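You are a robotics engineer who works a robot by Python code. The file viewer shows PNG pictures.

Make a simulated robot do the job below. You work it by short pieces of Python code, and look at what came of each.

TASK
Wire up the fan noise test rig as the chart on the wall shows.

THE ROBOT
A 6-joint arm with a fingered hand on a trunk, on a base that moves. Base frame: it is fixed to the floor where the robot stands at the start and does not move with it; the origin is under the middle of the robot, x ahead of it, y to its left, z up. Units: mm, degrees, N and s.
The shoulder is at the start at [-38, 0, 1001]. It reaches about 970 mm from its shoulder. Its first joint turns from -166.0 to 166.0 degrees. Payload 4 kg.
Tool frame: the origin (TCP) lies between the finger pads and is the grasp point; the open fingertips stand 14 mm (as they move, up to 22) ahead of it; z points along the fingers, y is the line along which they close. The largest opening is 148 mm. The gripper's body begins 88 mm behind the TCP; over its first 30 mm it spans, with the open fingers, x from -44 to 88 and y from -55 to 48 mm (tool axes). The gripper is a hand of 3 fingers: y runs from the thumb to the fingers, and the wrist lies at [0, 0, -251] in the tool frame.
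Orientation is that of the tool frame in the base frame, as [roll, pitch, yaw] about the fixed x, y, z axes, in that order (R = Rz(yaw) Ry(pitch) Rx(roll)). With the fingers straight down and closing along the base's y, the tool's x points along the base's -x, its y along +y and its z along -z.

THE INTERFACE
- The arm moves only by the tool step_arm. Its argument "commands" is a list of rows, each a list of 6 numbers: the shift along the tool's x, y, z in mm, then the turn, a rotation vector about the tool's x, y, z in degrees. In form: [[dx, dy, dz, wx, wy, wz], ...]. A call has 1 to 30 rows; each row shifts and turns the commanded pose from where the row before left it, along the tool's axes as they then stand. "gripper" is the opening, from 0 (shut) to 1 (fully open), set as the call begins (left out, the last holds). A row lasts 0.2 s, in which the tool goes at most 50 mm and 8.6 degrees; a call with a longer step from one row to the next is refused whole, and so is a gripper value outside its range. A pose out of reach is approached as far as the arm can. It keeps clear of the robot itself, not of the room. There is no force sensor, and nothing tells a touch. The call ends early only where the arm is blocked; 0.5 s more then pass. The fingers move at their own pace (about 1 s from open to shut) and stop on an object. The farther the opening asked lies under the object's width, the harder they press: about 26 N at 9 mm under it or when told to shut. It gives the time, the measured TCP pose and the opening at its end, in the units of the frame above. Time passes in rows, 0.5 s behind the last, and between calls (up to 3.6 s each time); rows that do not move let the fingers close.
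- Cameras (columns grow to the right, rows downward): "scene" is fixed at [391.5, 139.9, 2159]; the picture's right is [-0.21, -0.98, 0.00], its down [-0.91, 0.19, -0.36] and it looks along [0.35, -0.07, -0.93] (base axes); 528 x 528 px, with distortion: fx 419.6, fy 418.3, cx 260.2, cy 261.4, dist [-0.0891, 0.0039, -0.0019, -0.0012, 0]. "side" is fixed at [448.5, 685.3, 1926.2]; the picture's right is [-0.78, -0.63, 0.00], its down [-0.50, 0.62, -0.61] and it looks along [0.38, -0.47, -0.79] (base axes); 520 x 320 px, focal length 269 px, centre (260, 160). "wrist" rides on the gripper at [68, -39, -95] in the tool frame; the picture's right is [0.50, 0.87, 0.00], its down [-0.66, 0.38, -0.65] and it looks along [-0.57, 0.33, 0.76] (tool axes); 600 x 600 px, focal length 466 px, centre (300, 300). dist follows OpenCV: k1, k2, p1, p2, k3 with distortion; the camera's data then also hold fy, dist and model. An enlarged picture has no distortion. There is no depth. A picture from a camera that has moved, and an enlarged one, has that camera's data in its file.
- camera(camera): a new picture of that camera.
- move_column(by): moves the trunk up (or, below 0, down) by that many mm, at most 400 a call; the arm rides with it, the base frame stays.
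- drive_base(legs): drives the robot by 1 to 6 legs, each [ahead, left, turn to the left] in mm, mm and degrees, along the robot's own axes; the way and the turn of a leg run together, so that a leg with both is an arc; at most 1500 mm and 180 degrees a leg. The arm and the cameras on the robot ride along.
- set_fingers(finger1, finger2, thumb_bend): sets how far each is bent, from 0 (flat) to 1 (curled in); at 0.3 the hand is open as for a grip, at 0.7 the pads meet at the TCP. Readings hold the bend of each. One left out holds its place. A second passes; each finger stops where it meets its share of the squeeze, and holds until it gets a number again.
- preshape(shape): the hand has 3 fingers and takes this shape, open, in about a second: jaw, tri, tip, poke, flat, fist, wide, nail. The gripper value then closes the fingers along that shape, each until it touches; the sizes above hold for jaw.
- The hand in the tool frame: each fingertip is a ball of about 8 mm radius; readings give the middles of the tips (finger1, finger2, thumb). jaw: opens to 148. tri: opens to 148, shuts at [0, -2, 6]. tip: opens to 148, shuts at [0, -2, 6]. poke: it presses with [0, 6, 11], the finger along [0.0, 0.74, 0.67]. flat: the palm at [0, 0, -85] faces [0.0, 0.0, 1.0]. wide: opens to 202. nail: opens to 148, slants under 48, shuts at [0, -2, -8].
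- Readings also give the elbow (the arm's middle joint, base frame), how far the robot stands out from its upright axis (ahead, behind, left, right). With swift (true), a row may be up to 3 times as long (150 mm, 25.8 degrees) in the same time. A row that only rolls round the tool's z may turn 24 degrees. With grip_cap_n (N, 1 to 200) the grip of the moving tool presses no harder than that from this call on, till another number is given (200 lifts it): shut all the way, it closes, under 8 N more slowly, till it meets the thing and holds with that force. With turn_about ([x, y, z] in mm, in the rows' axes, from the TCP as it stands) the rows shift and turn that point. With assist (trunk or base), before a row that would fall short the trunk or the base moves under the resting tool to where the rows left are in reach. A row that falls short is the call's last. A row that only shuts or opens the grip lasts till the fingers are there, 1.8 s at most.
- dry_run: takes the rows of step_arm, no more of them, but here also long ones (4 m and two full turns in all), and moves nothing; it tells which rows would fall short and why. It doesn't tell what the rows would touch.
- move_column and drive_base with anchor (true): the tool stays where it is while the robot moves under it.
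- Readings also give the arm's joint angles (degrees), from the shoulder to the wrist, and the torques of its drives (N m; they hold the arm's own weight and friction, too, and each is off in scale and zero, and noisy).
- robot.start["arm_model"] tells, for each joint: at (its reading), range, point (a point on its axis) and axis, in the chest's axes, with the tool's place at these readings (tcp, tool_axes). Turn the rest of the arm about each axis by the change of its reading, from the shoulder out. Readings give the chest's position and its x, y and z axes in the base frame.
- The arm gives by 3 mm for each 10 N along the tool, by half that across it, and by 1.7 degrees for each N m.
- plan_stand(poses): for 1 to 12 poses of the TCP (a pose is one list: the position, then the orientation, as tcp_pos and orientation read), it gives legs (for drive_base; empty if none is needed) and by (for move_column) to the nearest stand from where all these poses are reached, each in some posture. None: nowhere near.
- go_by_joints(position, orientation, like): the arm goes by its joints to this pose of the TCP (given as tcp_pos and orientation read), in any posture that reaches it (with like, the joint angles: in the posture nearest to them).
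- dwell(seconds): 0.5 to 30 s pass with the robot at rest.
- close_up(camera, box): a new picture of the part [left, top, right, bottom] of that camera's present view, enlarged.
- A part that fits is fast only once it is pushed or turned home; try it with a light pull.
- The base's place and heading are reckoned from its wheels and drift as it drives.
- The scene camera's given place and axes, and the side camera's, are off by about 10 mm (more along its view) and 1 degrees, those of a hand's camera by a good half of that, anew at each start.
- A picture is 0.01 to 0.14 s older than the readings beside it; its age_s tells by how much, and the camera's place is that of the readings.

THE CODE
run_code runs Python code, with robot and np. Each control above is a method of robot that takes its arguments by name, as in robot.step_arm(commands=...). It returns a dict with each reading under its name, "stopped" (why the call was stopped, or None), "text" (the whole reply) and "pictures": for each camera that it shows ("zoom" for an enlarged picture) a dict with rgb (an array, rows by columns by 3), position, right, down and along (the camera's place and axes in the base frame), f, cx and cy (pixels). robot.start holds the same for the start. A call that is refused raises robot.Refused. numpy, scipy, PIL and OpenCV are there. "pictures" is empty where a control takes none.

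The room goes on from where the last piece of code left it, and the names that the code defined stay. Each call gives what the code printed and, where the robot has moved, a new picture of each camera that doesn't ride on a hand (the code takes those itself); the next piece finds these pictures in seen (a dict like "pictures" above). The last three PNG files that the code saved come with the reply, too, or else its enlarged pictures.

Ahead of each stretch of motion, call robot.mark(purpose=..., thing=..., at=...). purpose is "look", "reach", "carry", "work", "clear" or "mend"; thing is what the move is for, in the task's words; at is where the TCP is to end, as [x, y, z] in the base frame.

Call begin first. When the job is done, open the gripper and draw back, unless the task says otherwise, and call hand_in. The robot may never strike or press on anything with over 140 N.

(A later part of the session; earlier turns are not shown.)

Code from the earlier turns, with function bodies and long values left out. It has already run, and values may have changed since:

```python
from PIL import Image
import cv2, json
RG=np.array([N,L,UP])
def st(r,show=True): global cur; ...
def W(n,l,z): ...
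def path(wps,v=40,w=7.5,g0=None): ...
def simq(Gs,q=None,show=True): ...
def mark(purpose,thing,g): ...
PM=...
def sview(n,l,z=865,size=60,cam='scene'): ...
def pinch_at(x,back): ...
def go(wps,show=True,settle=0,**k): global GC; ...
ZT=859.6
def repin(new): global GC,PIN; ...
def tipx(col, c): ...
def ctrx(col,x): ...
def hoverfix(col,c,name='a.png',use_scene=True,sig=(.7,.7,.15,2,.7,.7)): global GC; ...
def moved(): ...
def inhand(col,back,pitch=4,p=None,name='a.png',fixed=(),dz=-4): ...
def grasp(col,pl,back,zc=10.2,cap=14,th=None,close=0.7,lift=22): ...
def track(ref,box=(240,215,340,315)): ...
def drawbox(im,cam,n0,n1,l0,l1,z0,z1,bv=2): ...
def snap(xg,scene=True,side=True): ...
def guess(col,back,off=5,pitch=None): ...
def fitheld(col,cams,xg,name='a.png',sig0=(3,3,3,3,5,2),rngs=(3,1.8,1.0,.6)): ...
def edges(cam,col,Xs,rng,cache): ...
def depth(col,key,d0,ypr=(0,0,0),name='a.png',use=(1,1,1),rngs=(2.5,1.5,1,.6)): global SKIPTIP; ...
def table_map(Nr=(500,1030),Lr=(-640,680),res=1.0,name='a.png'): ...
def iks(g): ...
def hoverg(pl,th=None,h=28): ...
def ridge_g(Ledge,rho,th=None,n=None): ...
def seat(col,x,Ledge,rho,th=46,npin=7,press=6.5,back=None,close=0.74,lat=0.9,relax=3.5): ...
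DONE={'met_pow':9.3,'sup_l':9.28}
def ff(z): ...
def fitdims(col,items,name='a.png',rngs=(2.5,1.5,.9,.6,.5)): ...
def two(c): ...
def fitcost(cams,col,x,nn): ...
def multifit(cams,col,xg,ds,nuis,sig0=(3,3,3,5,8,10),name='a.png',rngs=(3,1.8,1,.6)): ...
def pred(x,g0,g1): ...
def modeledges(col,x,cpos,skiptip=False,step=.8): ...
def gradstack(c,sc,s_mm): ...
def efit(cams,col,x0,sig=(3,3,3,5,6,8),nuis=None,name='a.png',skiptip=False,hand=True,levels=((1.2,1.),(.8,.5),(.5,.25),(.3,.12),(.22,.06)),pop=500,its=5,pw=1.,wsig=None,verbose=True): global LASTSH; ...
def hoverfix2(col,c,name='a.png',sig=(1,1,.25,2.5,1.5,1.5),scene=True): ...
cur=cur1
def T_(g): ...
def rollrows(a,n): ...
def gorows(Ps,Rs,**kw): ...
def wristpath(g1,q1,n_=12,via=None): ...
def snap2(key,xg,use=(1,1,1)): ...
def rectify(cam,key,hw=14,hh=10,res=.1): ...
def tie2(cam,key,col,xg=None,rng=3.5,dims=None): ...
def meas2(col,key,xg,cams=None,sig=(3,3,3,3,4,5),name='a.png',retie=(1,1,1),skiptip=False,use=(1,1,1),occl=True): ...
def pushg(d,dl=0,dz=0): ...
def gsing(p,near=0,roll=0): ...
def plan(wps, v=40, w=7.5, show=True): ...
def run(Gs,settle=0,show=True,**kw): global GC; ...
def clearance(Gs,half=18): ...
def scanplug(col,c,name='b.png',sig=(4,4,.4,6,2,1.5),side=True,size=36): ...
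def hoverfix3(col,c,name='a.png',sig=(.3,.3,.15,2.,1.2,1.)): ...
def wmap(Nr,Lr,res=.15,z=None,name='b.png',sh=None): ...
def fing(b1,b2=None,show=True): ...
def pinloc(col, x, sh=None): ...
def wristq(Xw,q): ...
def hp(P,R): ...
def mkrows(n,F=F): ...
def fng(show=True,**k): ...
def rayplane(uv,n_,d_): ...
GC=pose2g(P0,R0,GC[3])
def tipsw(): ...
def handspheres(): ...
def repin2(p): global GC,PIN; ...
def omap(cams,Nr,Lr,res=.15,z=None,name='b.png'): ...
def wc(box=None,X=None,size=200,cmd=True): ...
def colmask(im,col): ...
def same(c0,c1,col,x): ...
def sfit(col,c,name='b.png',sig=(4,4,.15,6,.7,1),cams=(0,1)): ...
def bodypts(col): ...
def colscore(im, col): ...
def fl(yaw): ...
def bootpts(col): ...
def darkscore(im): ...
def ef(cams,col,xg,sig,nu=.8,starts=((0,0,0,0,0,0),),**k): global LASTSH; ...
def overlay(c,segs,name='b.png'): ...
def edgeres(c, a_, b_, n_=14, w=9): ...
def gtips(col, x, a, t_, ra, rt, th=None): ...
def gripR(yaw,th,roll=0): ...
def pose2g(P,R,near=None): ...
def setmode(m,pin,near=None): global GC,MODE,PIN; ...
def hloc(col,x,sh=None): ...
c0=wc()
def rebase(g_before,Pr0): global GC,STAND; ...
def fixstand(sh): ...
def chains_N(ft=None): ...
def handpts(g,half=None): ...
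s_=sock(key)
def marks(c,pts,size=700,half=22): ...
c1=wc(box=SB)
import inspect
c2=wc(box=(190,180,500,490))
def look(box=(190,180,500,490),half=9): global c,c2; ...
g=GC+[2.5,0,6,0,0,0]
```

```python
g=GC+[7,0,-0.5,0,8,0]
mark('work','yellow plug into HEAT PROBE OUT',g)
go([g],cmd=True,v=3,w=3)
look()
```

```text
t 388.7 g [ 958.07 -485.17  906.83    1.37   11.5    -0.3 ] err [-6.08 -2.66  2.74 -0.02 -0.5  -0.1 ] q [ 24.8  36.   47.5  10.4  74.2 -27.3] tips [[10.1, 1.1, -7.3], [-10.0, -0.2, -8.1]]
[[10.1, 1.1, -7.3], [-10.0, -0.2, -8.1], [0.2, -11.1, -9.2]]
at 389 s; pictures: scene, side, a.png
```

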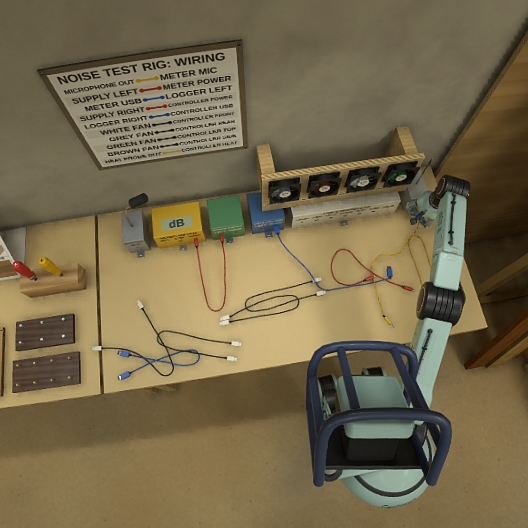

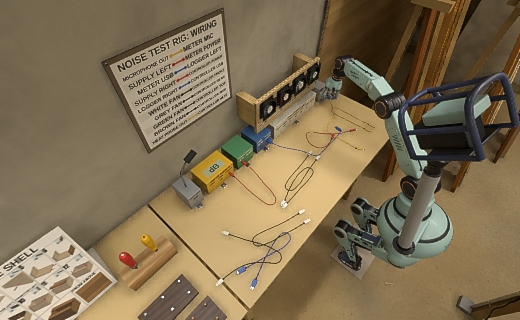

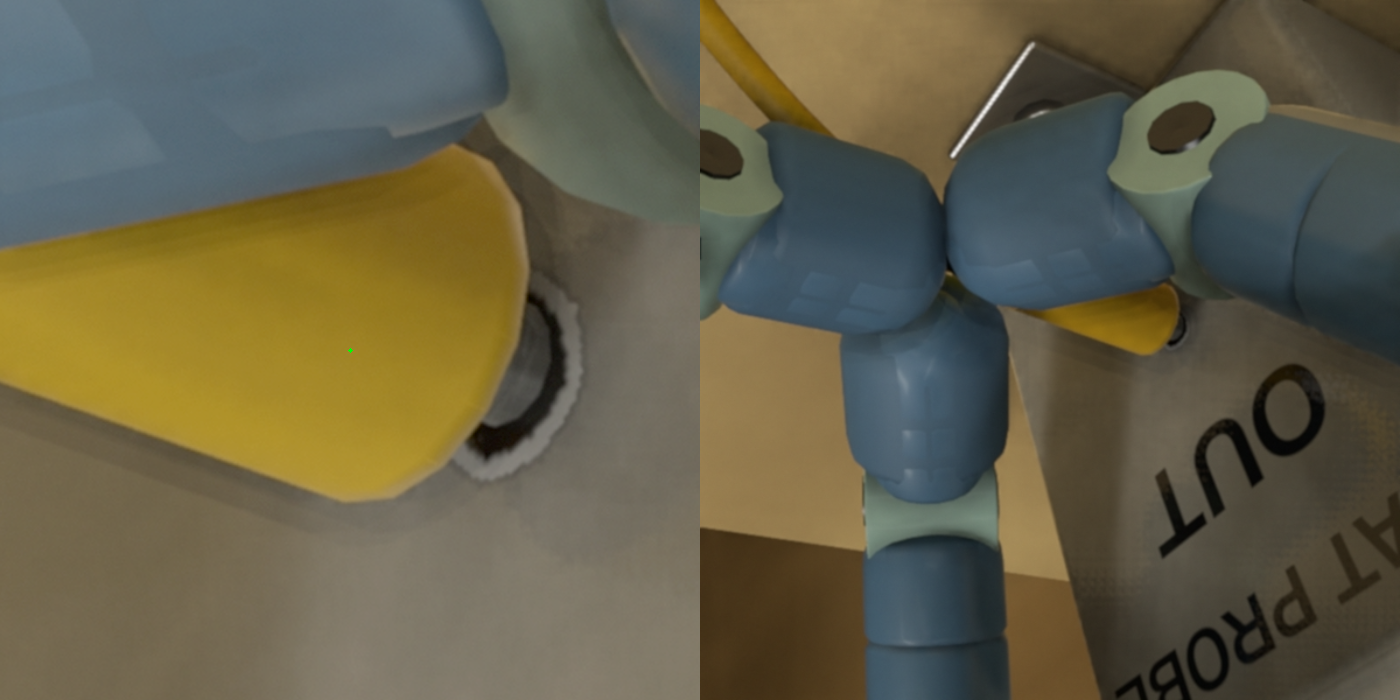

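```python
g=GC+[4.5,0,-1,0,0,0]
go([g],cmd=True,v=2.5,grip_cap_n=25,gripper=0)
look()
```

```text
t 390.2 g [ 962.27 -487.15  907.64    1.37   11.6    -0.3 ] err [-6.38 -4.63  4.55 -0.02 -0.4  -0.1 ] q [ 24.6  37.   45.6  10.3  75.  -27. ] tips [[5.7, -0.2, -11.6], [-5.2, 0.4, -11.6]]
[[5.7, -0.2, -11.6], [-5.2, 0.4, -11.6], [0.4, -11.2, -10.5]]
at 390 s; pictures: scene, side, a.png
```

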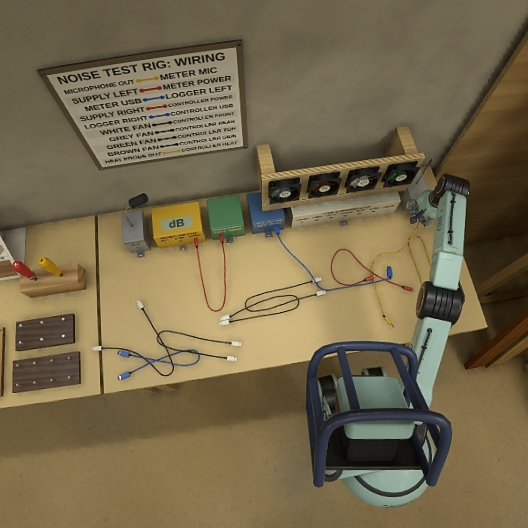

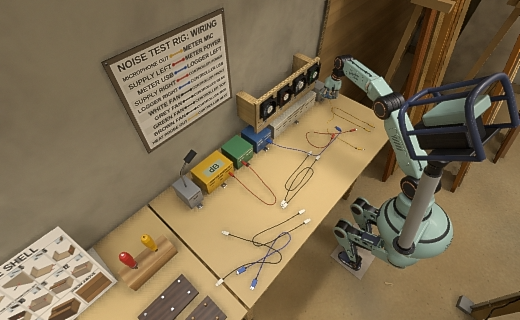

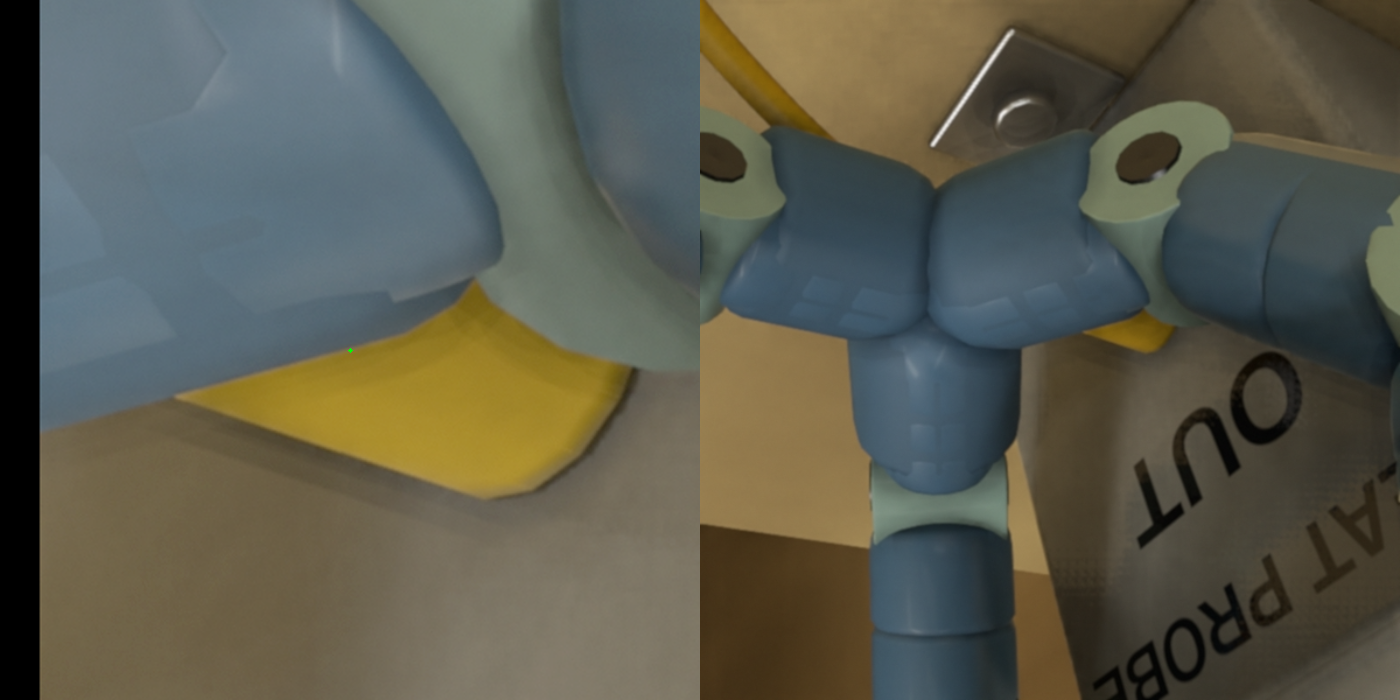

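```python
g=GC+[-14,0,22,0,0,0]
mark('clear','yellow plug at HEAT PROBE OUT',g)
go([GC+[-4,0,8,0,0,0],g],cmd=True,v=8,gripper=0.2,grip_cap_n=5)
c=wc(X=W(*s_),size=130)
t_=ef([c],'yellow',np.r_[s_+[14,0,0],0,0,0],(2,1.5,1.5,2,2,.01),name='b.png')
Image.fromarray(np.hstack([c['rgb'],wc(box=(0,0,600,600))['rgb']])).save('a.png')
```

```text
t 391.8 g [ 952.71 -483.14  927.46    1.37   11.8    -0.4 ] err [-1.94 -0.62  2.37 -0.02 -0.2  -0.2 ] q [ 25.2  34.4  47.3  10.6  75.7 -27.4] tips [[20.2, 11.1, -8.9], [-20.0, 10.3, -7.7]]
tip [1000.42 -482.91  899.69] ypr [ 0.4   0.85 -0.  ] shift [-0.34  0.24  0.1 ] sc 15 
  f1 [-0.71 21.21 27.71] th [ -0.57 -18.99  26.5 ] pin [-3.72  0.95 26.19]
at 392 s; pictures: scene, side, b.png, a.png
```

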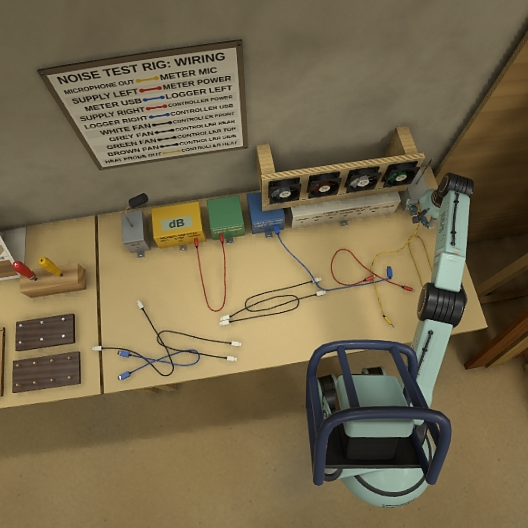

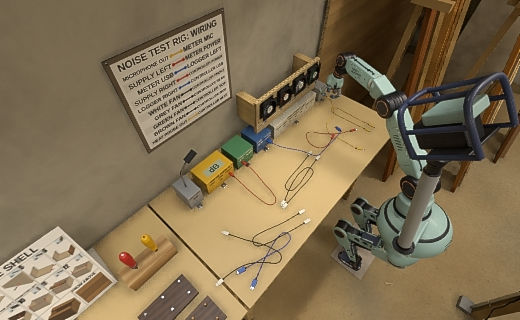

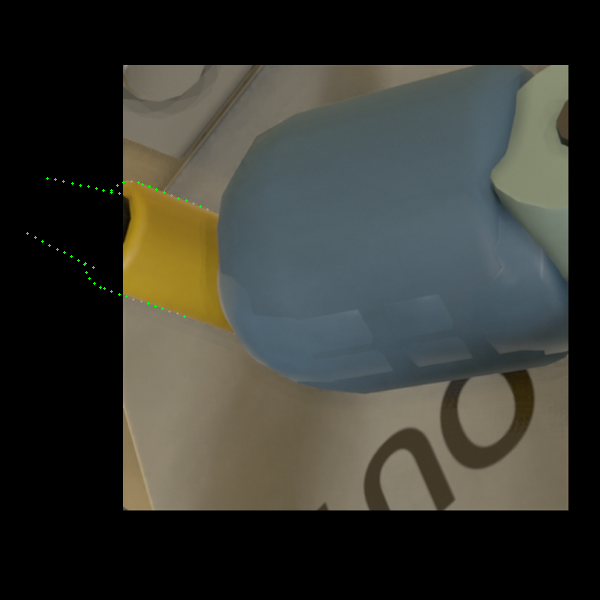

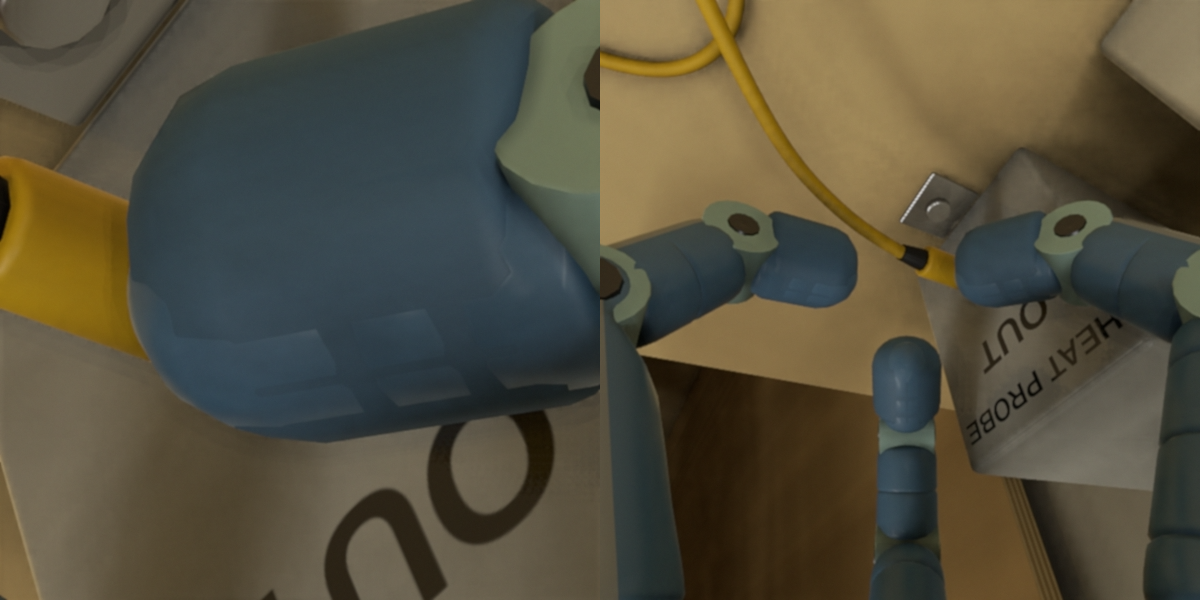

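```python
print(DONE)
table_map((540,1000),(-560,100),name='a.png',res=.5)
```

```text
{'met_pow': 9.3, 'sup_l': 9.28, 'log_r': 8.9}
at 392 s; pictures: a.png
```

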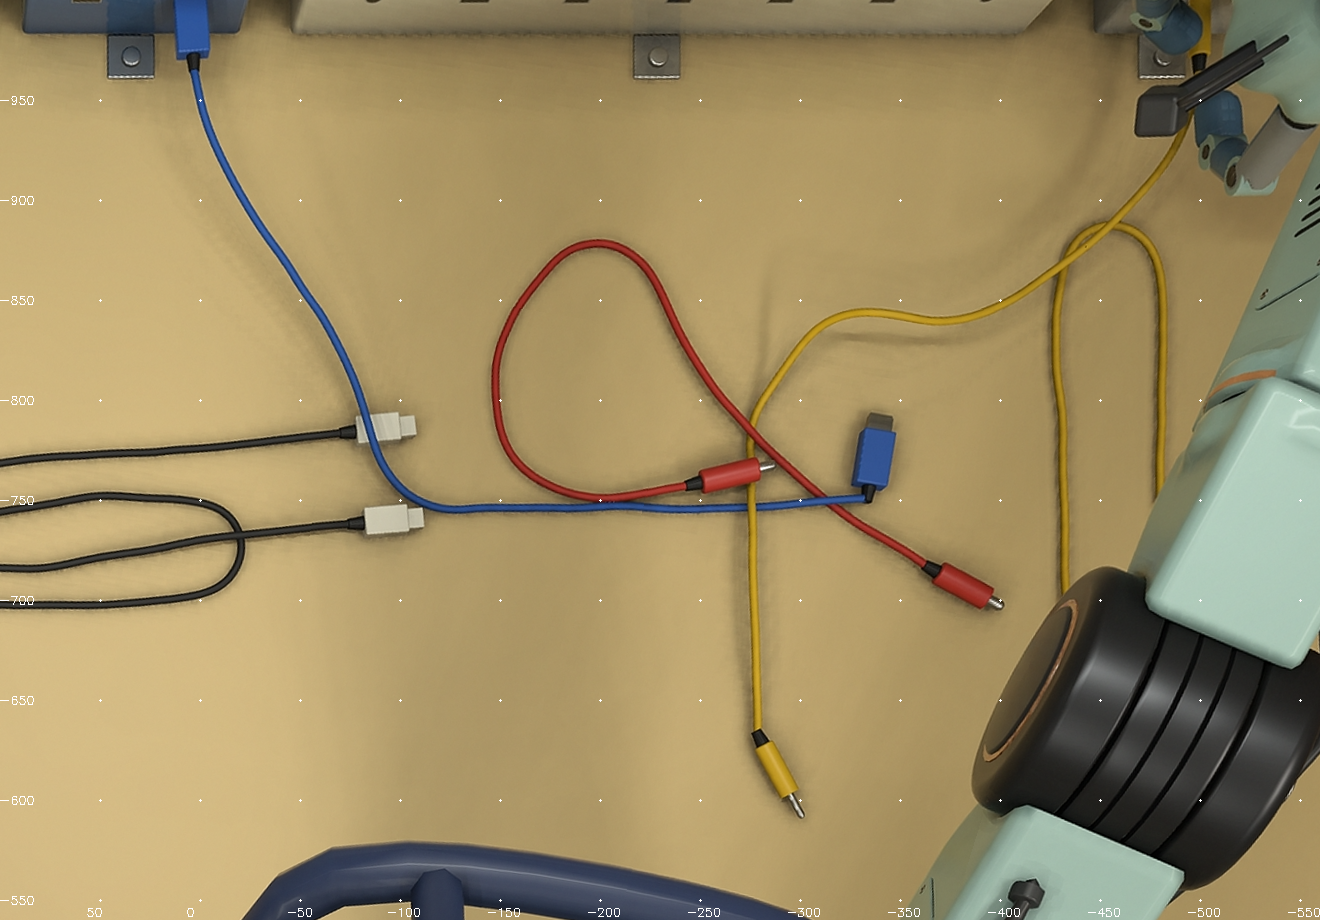

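```python
DONE['heat_out']=14
a=sview(760,-295,865,44);b=sview(760,-295,865,36,'side')
pl=sfit('blue',(771,-337,-7),'b.png')
ia=cv2.resize(a['rgb'],(800,800));ib=cv2.resize(b['rgb'],(1150,int(1150*b['rgb'].shape[0]/b['rgb'].shape[1])));ib=np.pad(ib,((0,800-ib.shape[0]),(0,0),(0,0)))
Image.fromarray(np.hstack([ia,ib])).save('a.png')
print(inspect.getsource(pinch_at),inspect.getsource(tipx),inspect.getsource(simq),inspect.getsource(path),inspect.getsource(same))
```

```text
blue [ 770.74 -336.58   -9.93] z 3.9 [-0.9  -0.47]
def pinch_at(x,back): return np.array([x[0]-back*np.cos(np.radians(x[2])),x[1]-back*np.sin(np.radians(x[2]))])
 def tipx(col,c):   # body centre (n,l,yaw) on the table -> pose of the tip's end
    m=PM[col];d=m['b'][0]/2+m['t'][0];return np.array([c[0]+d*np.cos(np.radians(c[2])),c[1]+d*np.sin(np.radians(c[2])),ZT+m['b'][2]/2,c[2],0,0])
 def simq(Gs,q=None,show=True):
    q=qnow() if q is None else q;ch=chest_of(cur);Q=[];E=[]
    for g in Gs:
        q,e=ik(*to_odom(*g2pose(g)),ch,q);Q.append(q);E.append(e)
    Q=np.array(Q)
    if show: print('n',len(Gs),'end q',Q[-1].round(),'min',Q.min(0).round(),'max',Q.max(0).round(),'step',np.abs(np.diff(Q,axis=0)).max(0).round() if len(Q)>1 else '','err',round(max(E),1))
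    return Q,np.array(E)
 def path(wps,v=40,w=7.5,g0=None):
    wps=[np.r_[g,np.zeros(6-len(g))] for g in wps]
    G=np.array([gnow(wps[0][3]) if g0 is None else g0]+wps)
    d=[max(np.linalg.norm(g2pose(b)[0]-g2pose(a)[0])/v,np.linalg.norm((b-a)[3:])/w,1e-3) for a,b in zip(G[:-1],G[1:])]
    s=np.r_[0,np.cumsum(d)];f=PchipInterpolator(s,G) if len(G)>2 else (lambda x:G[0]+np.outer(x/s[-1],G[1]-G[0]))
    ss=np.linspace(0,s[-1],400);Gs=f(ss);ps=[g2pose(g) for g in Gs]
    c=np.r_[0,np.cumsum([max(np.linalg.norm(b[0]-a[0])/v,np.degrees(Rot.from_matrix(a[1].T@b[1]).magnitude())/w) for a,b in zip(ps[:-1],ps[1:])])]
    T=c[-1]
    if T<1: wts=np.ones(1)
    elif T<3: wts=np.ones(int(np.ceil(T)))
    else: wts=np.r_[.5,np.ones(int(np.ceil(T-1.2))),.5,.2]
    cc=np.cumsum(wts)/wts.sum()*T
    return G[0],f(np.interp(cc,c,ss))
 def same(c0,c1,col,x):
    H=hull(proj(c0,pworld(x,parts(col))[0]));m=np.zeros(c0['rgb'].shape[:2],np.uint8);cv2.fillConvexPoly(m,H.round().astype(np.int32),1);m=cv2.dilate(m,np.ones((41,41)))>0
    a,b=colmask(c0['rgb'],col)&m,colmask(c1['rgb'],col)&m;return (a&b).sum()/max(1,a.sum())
at 392 s; pictures: b.png, a.png
```

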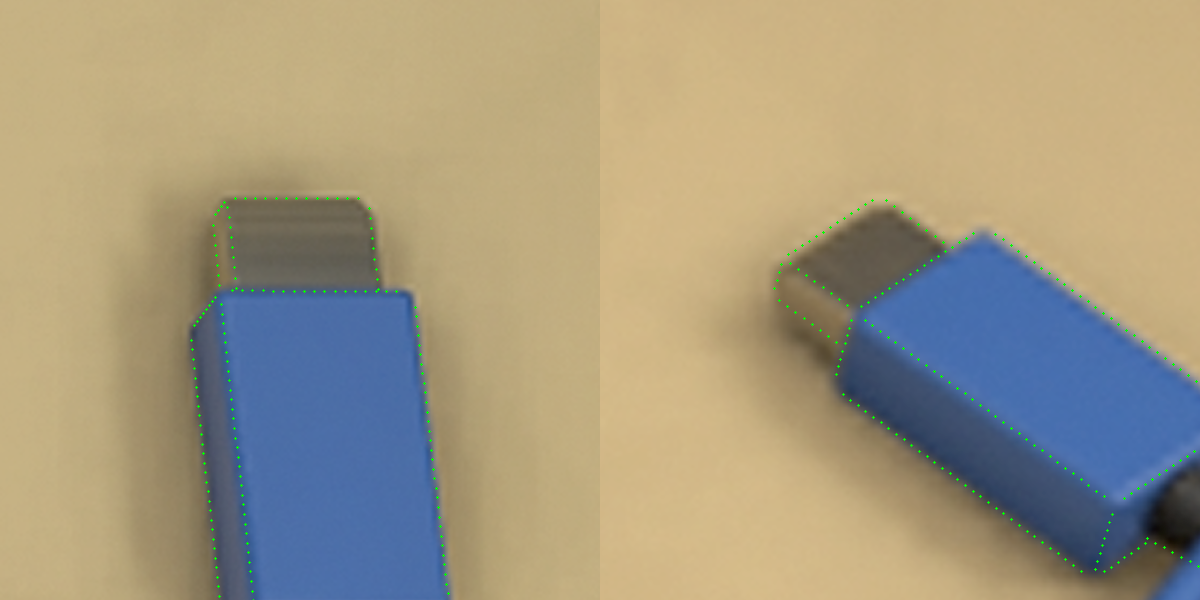

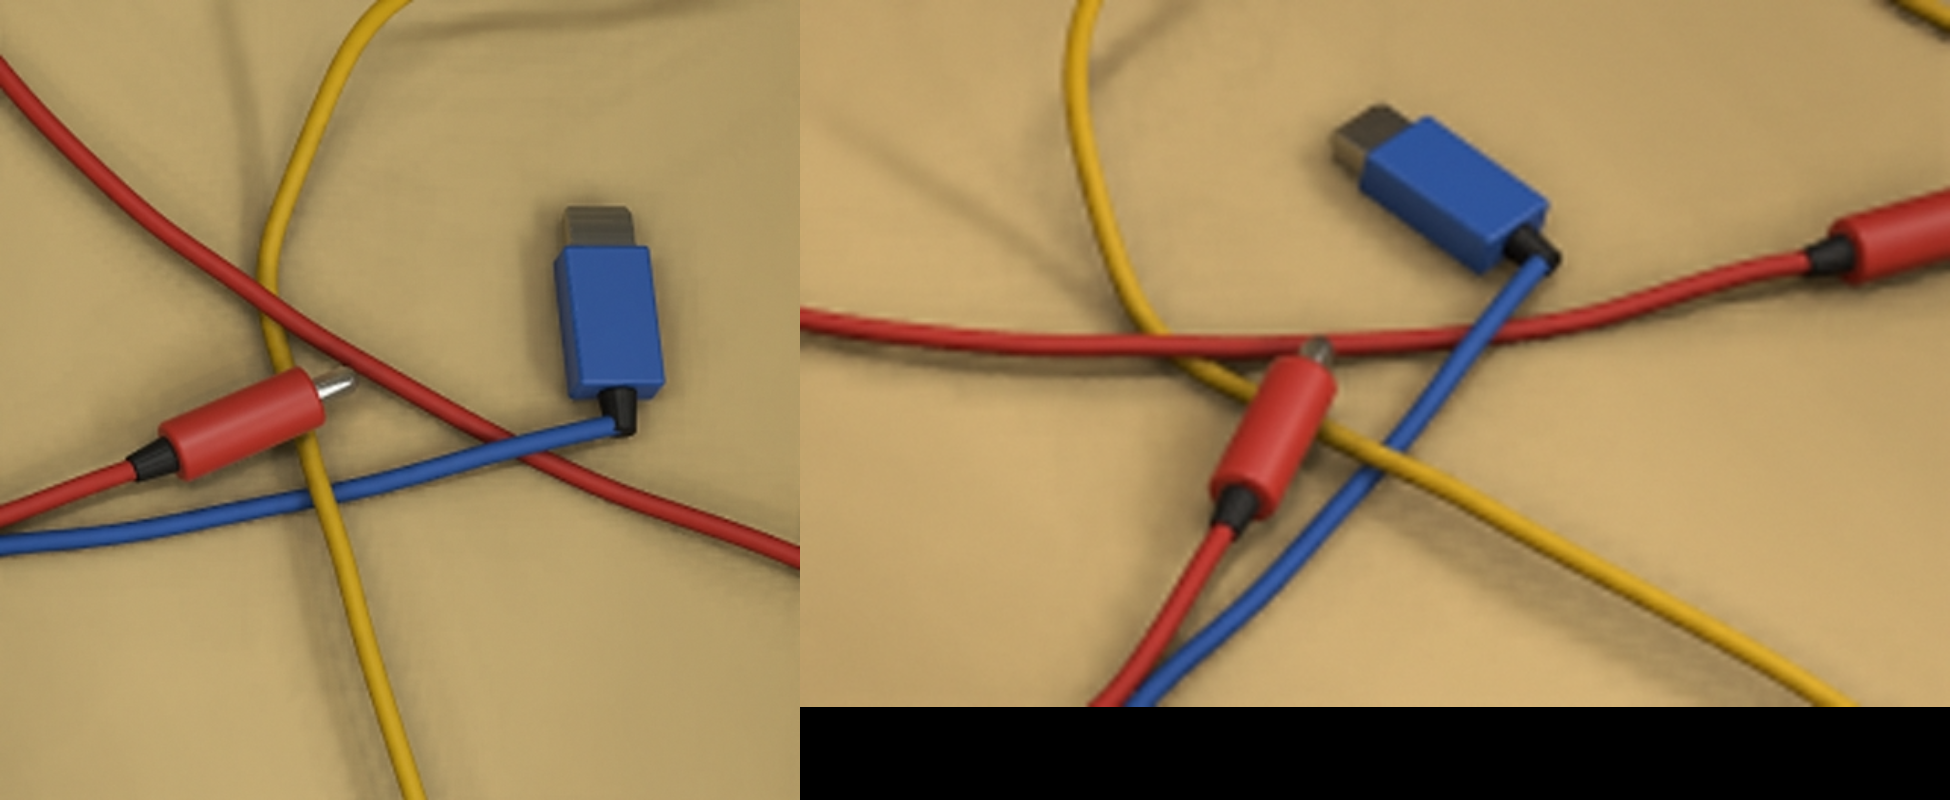

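```python
pl=sfit('red',(708,-380,-120),'b.png')
def above(pl,col,back=7.5,h=45,tilt=-5,near=None):
    p=pinch_at(pl,PM[col]['b'][0]/2-back);hd=pl[2]+360*np.round(((GC[3] if near is None else near)-pl[2])/360)
    return np.array([p[0],p[1],ZT+h,hd,tilt,0.])
ga=above(pl,'red')
wps=[np.r_[900,-475,955,-10,5,0],np.r_[760,-410,950,ga[3]+25,-3,0],ga]
Gs,ok=plan(wps,v=45,w=8.3);simq(Gs);print(clearance(Gs))
if ok:
    mark('reach','red plug for CONTROLLER POWER',ga+[0,0,-37,0,0,0]);run(Gs,gripper=0.18)
    c=wc();xg=tipx('red',pl);x=ef([c],'red',xg,(1,1,.2,2,.7,.01),nu=2.5,name='a.png')
```

```text
red [ 707.13 -380.72 -118.75] z 5.6 [ 0.07 -0.06]
17 rows 1 0 every row is in reach []
n 17 end q [ 24.  -1. 107.  12.  62.  90.] min [ 24.  -1.  49.   5.  62. -24.] max [ 25.  32. 107.  12.  82.  90.] step [0. 4. 6. 2. 4. 8.] err 0.0
[(np.float64(19.0), 'device', 'f1pip'), (np.float64(22.6), 'device', 'f2pip'), (np.float64(24.5), 'device', 'f1dip'), (np.float64(27.9), 'device', 'f2dip')]
t 395.5 g [ 708.08 -376.8   906.34 -118.73   -4.8    -0.1 ] err [-2.18 -1.78  1.74  0.02  0.2  -0.1 ] q [ 24.2  -1.6 107.3  11.5  62.4  89.5] tips [[18.6, 10.5, -7.5], [-18.9, 10.2, -8.1]]
tip [ 696.15 -400.96  865.52] ypr [-118.59    0.      0.  ] shift [ 0.49 -0.34  4.25] sc 146 
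  f1 [10.64 19.17 42.57] th [ 10.29 -18.33  43.2 ] pin [ 7.64  0.58 43.33]
at 396 s; pictures: scene, side, b.png, a.png
```

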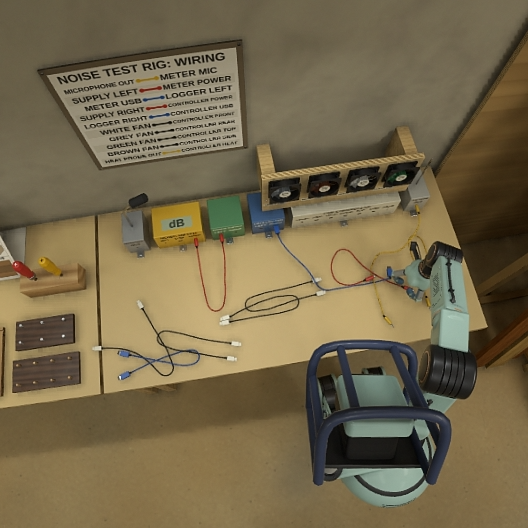

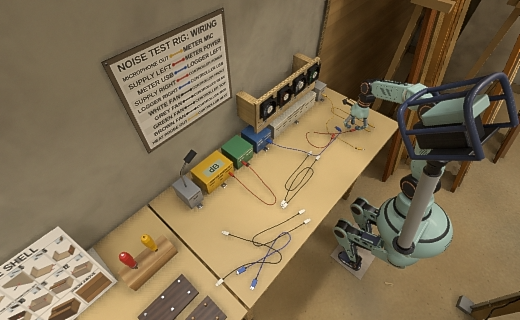

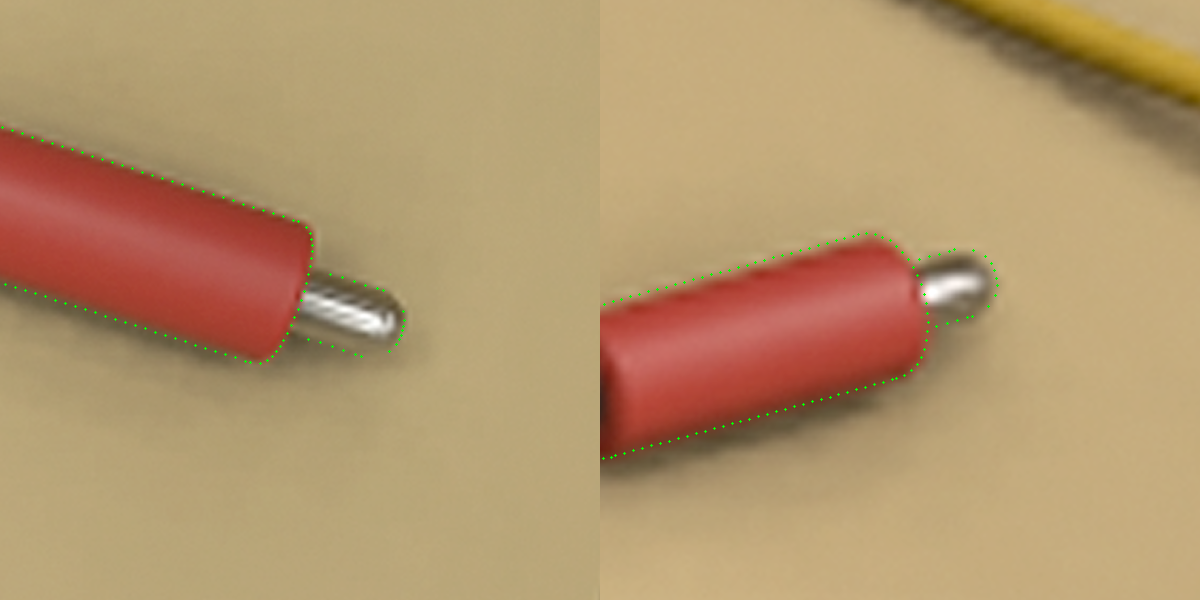

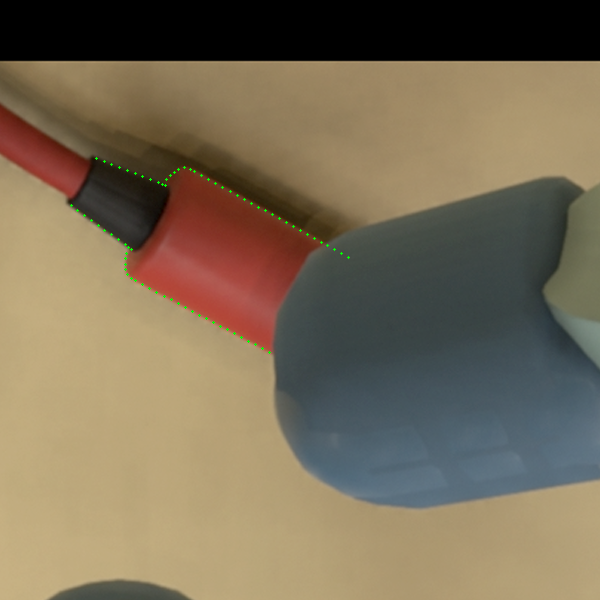

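```python
c_a=c;sh_a=LASTSH.copy();GC[:3]+=[0,0,2.5]
g=above(pl,'red',h=15)
go([g],cmd=True,v=14)
c=wc();x=ef([c],'red',xg,(.7,.7,.1,1,.3,.01),nu=2.,name='a.png')
c_a2=dict(c_a);c_a2['position']=c_a['position']+np.array([0,0,2.5])@RG
x2=ef([c_a2,c],'red',xg,(.7,.7,.1,1,.3,.01),nu=2.,name='b.png')
```

```text
t 396.5 g [ 708.3  -378.39  874.96 -118.63   -4.7    -0.2 ] err [-1.96 -3.37  0.36  0.12  0.3  -0.2 ] q [ 23.8   0.5 110.2  12.   57.5  88.7] tips [[18.6, 10.5, -7.5], [-18.9, 10.2, -8.1]]
tip [ 696.09 -400.88  865.57] ypr [-118.65    0.04    0.  ] shift [-0.51 -0.57 -0.  ] sc 251 
  f1 [11.35 18.46  8.28] th [ 11.03 -19.04   8.91] pin [ 8.37 -0.14  9.04]
tip [ 695.95 -400.91  865.54] ypr [-118.66   -0.05   -0.  ] shift [-0.63 -0.59  0.03] sc 387 
  f1 [11.31 18.47  8.3 ] th [ 11.   -19.03   8.93] pin [ 8.33 -0.13  9.06]
at 397 s; pictures: scene, side, a.png, b.png
```

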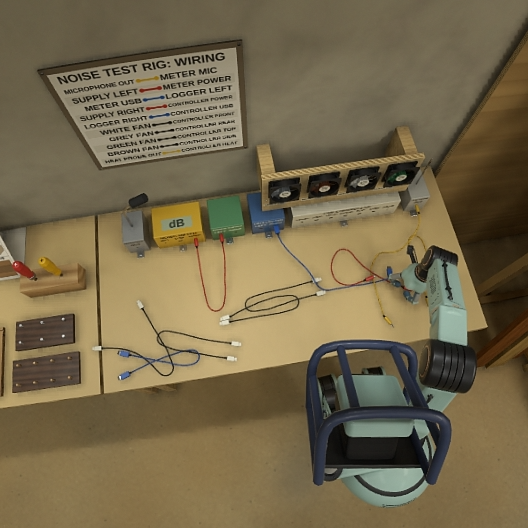

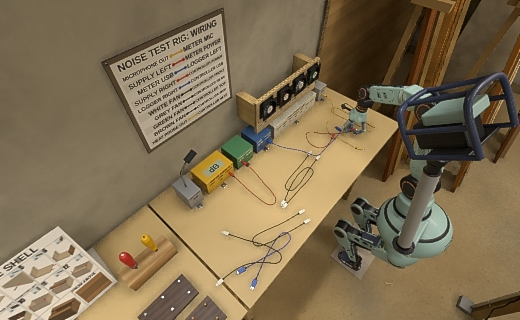

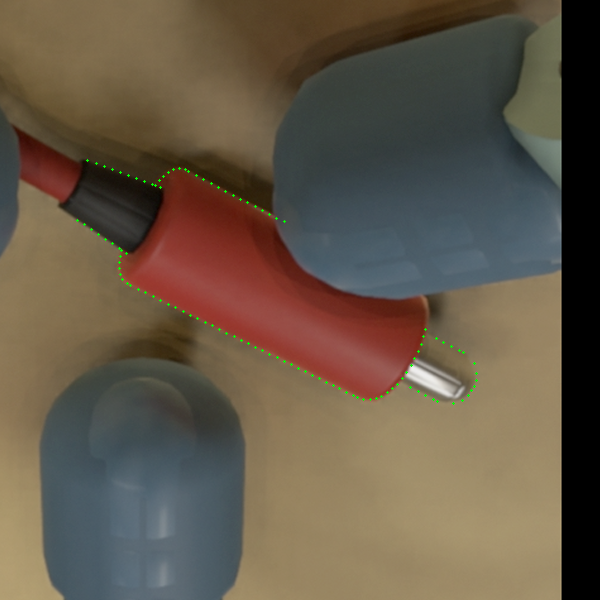

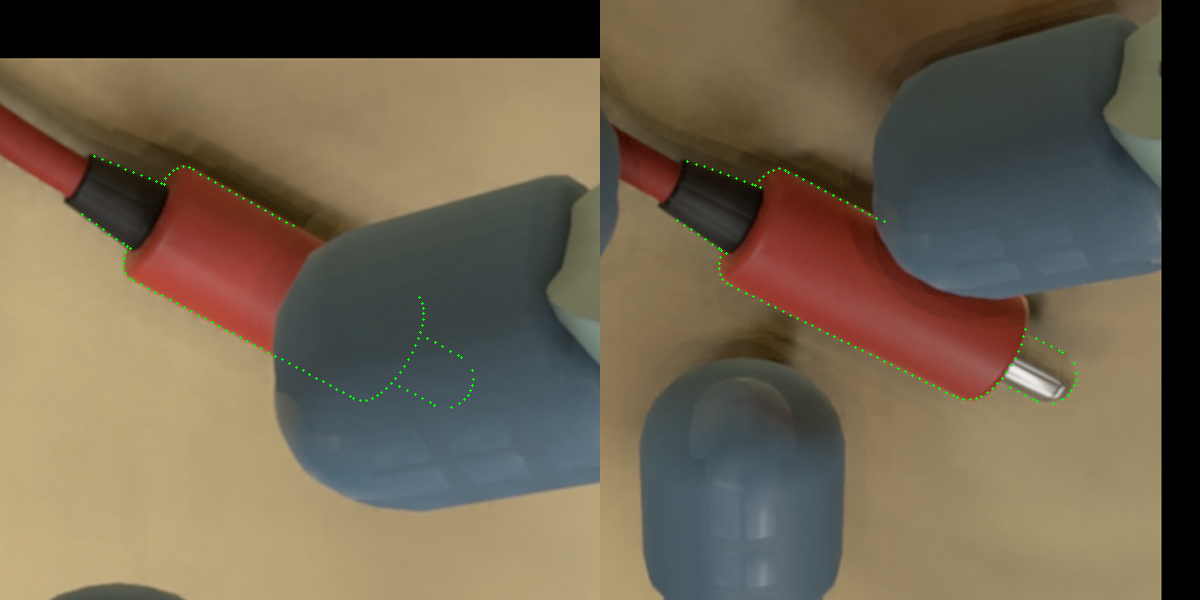

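```python
GC[:3]+=LASTSH
def shutlift(pl,col,back=7.5,h=8.4,lift=24,cap=5):
    global c0,c1,GP
    g=above(pl,col,back,h=h);go([g],cmd=True,v=7);GP=GC.copy()
    r=st(robot.step_arm(commands=[[0]*6],gripper=0,grip_cap_n=cap),False);print('shut',cur['fingertips'],cur['width'])
    c0=wc()
    mark('carry',THING,g+[0,0,lift,0,0,0])
    go([g+[0,0,lift,0,0,0]],cmd=True,v=8);c1=wc();print('lifted',cur['fingertips'],cur['width'])
    Image.fromarray(np.hstack([c0['rgb'],c1['rgb']])).save('b.png')
THING='red plug to CONTROLLER POWER'
shutlift(pl,'red',back=8)
xg=tipx('red',pl)+[0,0,24+12,0,20,0]
x=ef([c1],'red',xg,(3,3,6,5,10,.01),nu=.1,starts=((0,0,0,0,0,0),(0,0,-10,0,-17,0),(0,0,5,0,8,0)),name='a.png')
```

```text
t 397.2 g [ 708.52 -377.2   868.33 -118.63   -4.9    -0.2 ] err [-1.5  -1.74  0.33  0.12  0.1  -0.2 ] q [ 23.7   0.9 110.8  12.2  56.5  88.5] tips [[18.6, 10.5, -7.5], [-18.9, 10.2, -8.1]]
shut [[11.9, 5.0, -8.7], [-10.7, 4.7, -7.5], [-0.1, -12.4, -10.0]] 11.5
t 404.3 g [ 708.63 -377.18  892.04 -118.63   -4.8    -0.2 ] err [-1.39 -1.72  0.04  0.12  0.2  -0.2 ] q [ 24.   -0.6 108.6  11.7  60.2  89.1] tips [[12.4, 5.3, -8.9], [-11.2, 4.1, -8.1]]
lifted [[12.4, 5.3, -8.9], [-11.2, 4.1, -8.1], [0.1, -11.9, -10.4]] 10.0
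tip [ 695.3  -400.34  901.82] ypr [-120.43   20.4     0.  ] shift [ 0.    0.   -0.01] sc 211 
  f1 [ 4.63 12.43  2.75] th [  3.85 -11.2    2.3 ] pin [6.57 0.09 0.87]
at 404 s; pictures: scene, side, b.png, a.png
```

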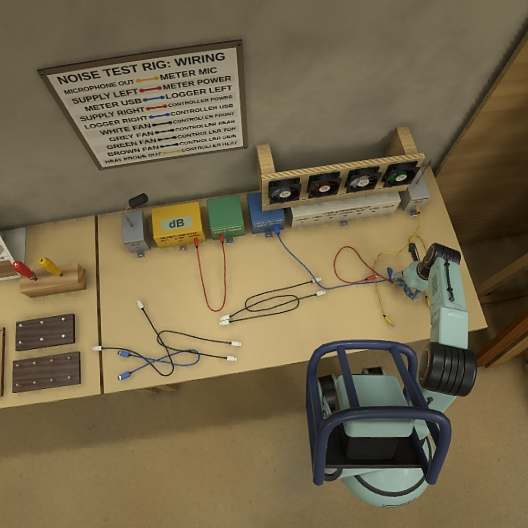

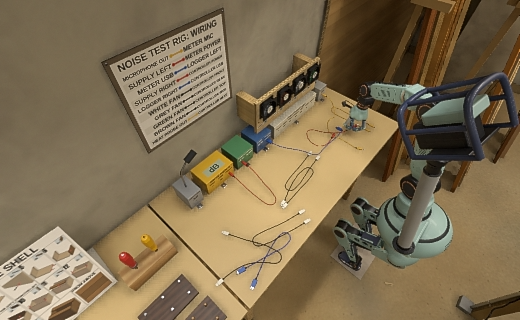

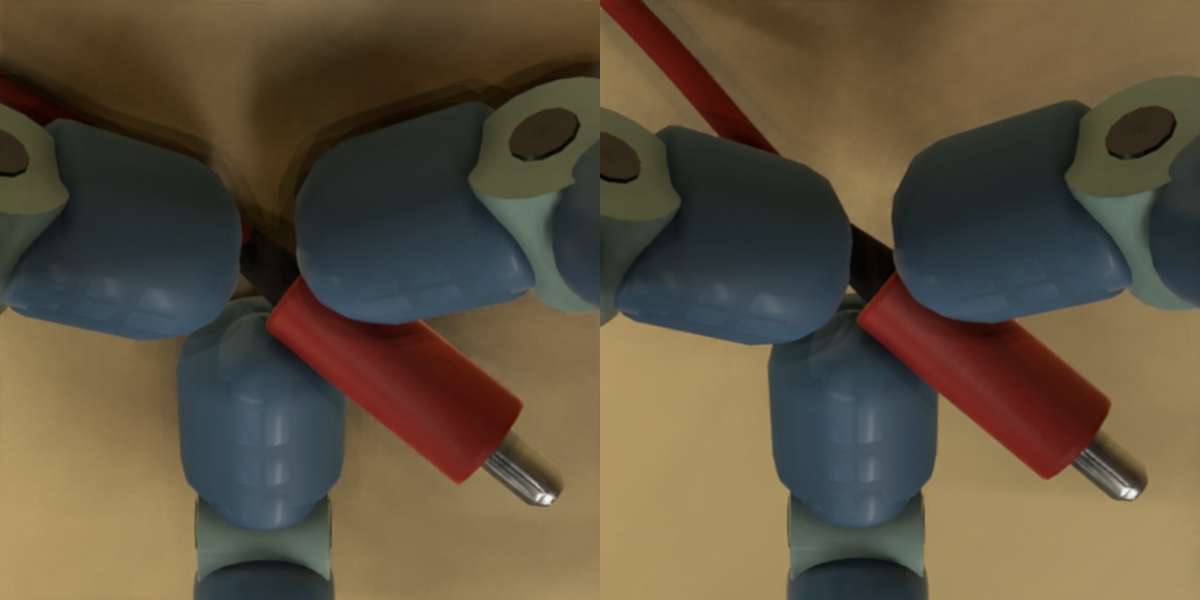

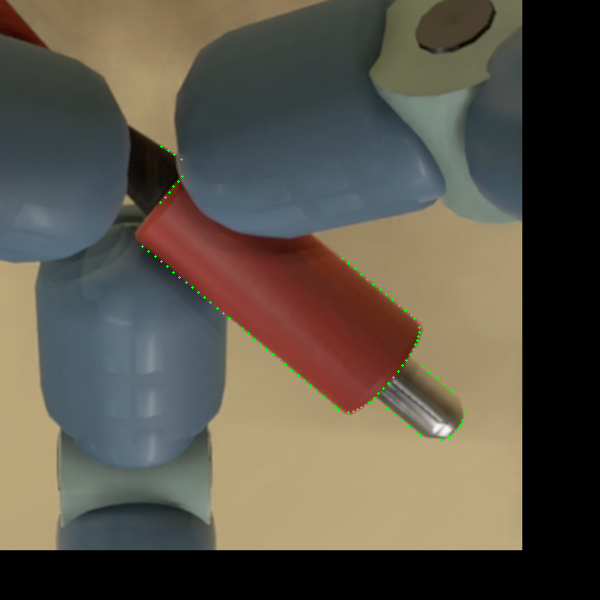

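```python
XH,GH=x.copy(),GC.copy()
wps=[np.r_[740,-410,915,-100,-3,0],np.r_[815,-420,920,-65,0,0],np.r_[880,-360,925,-30,4,0]]
Gs,ok=plan(wps,v=28,w=7);simq(Gs);print(clearance(Gs))
if ok:
    mark('carry',THING,np.r_[952,-80,890,0,4,0]);run(Gs)
    c2=wc();print(same(c1,c2,'red',XH),cur['fingertips'])
    table_map((560,1000),(-520,60),name='a.png',res=.55)
```

```text
15 rows 1 0 every row is in reach []
n 15 end q [13. 18. 74.  2. 72. 17.] min [13.  0. 74.  2. 62. 17.] max [ 26.  18. 106.  11.  73.  86.] step [2. 2. 4. 1. 3. 7.] err 0.0
[(np.float64(29.1), 'table', 'f2tip'), (np.float64(29.8), 'table', 'f1tip'), (np.float64(32.8), 'table', 'thtip'), (np.float64(33.7), 'table', 'f1dip')]
t 407.8 g [ 877.41 -361.31  923.    -29.73    4.     -0.2 ] err [-2.59 -1.31 -2.    0.27  0.   -0.2 ] q [12.9 17.8 74.4  1.7 71.2 16.5] tips [[12.4, 5.3, -8.9], [-11.2, 4.1, -8.1]]
0.893776126335346 [[12.4, 5.3, -8.9], [-11.2, 4.1, -8.1], [0.1, -11.9, -10.4]]
at 408 s; pictures: scene, side, a.png
```

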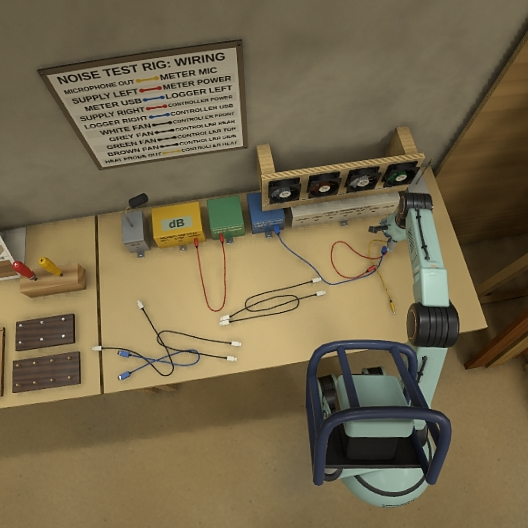

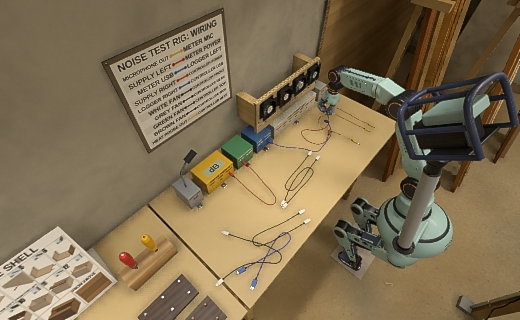

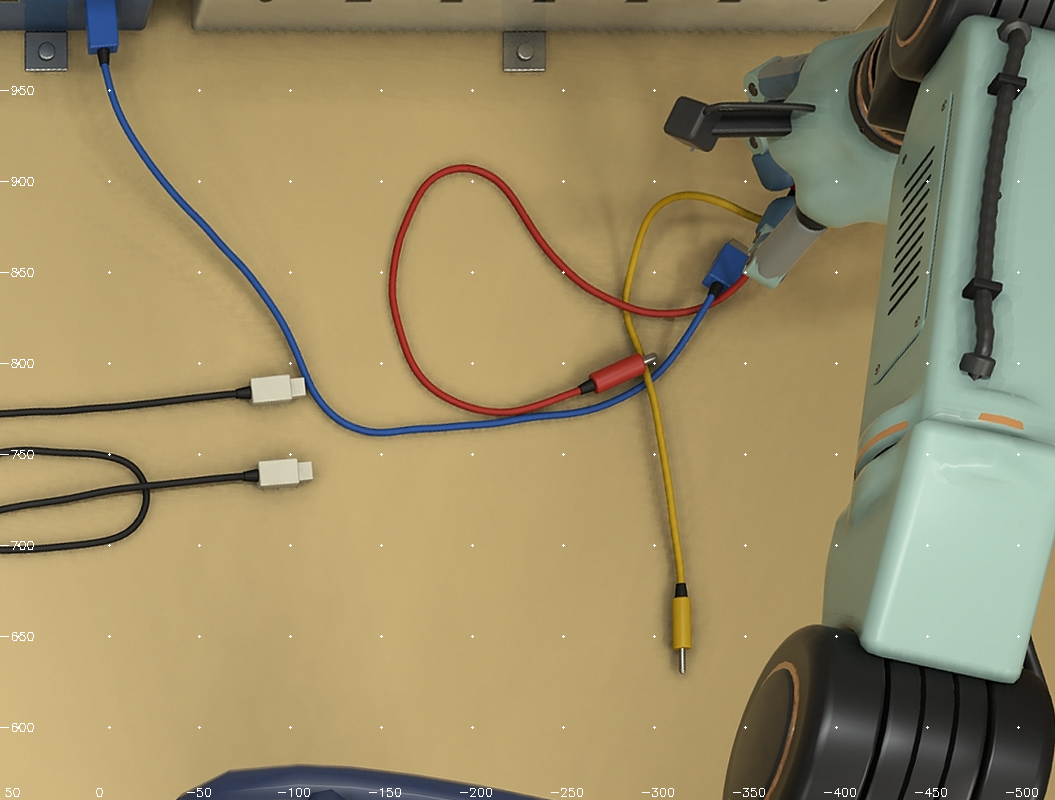

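```python
def both(n,l,z=875,size=50,name='a.png'):
    a=sview(n,l,z,size);b=sview(n,l,z,int(size*.8),'side')
    ia=cv2.resize(a['rgb'],(750,750));ib=cv2.resize(b['rgb'],(1200,int(1200*b['rgb'].shape[0]/b['rgb'].shape[1])));ib=np.pad(ib,((0,750-ib.shape[0]),(0,0),(0,0)))
    Image.fromarray(np.hstack([ia,ib])).save(name)
both(840,-320);Image.fromarray(wc(box=(0,0,600,600))['rgb']).save('b.png')
```

```text
at 408 s; pictures: a.png, b.png
```

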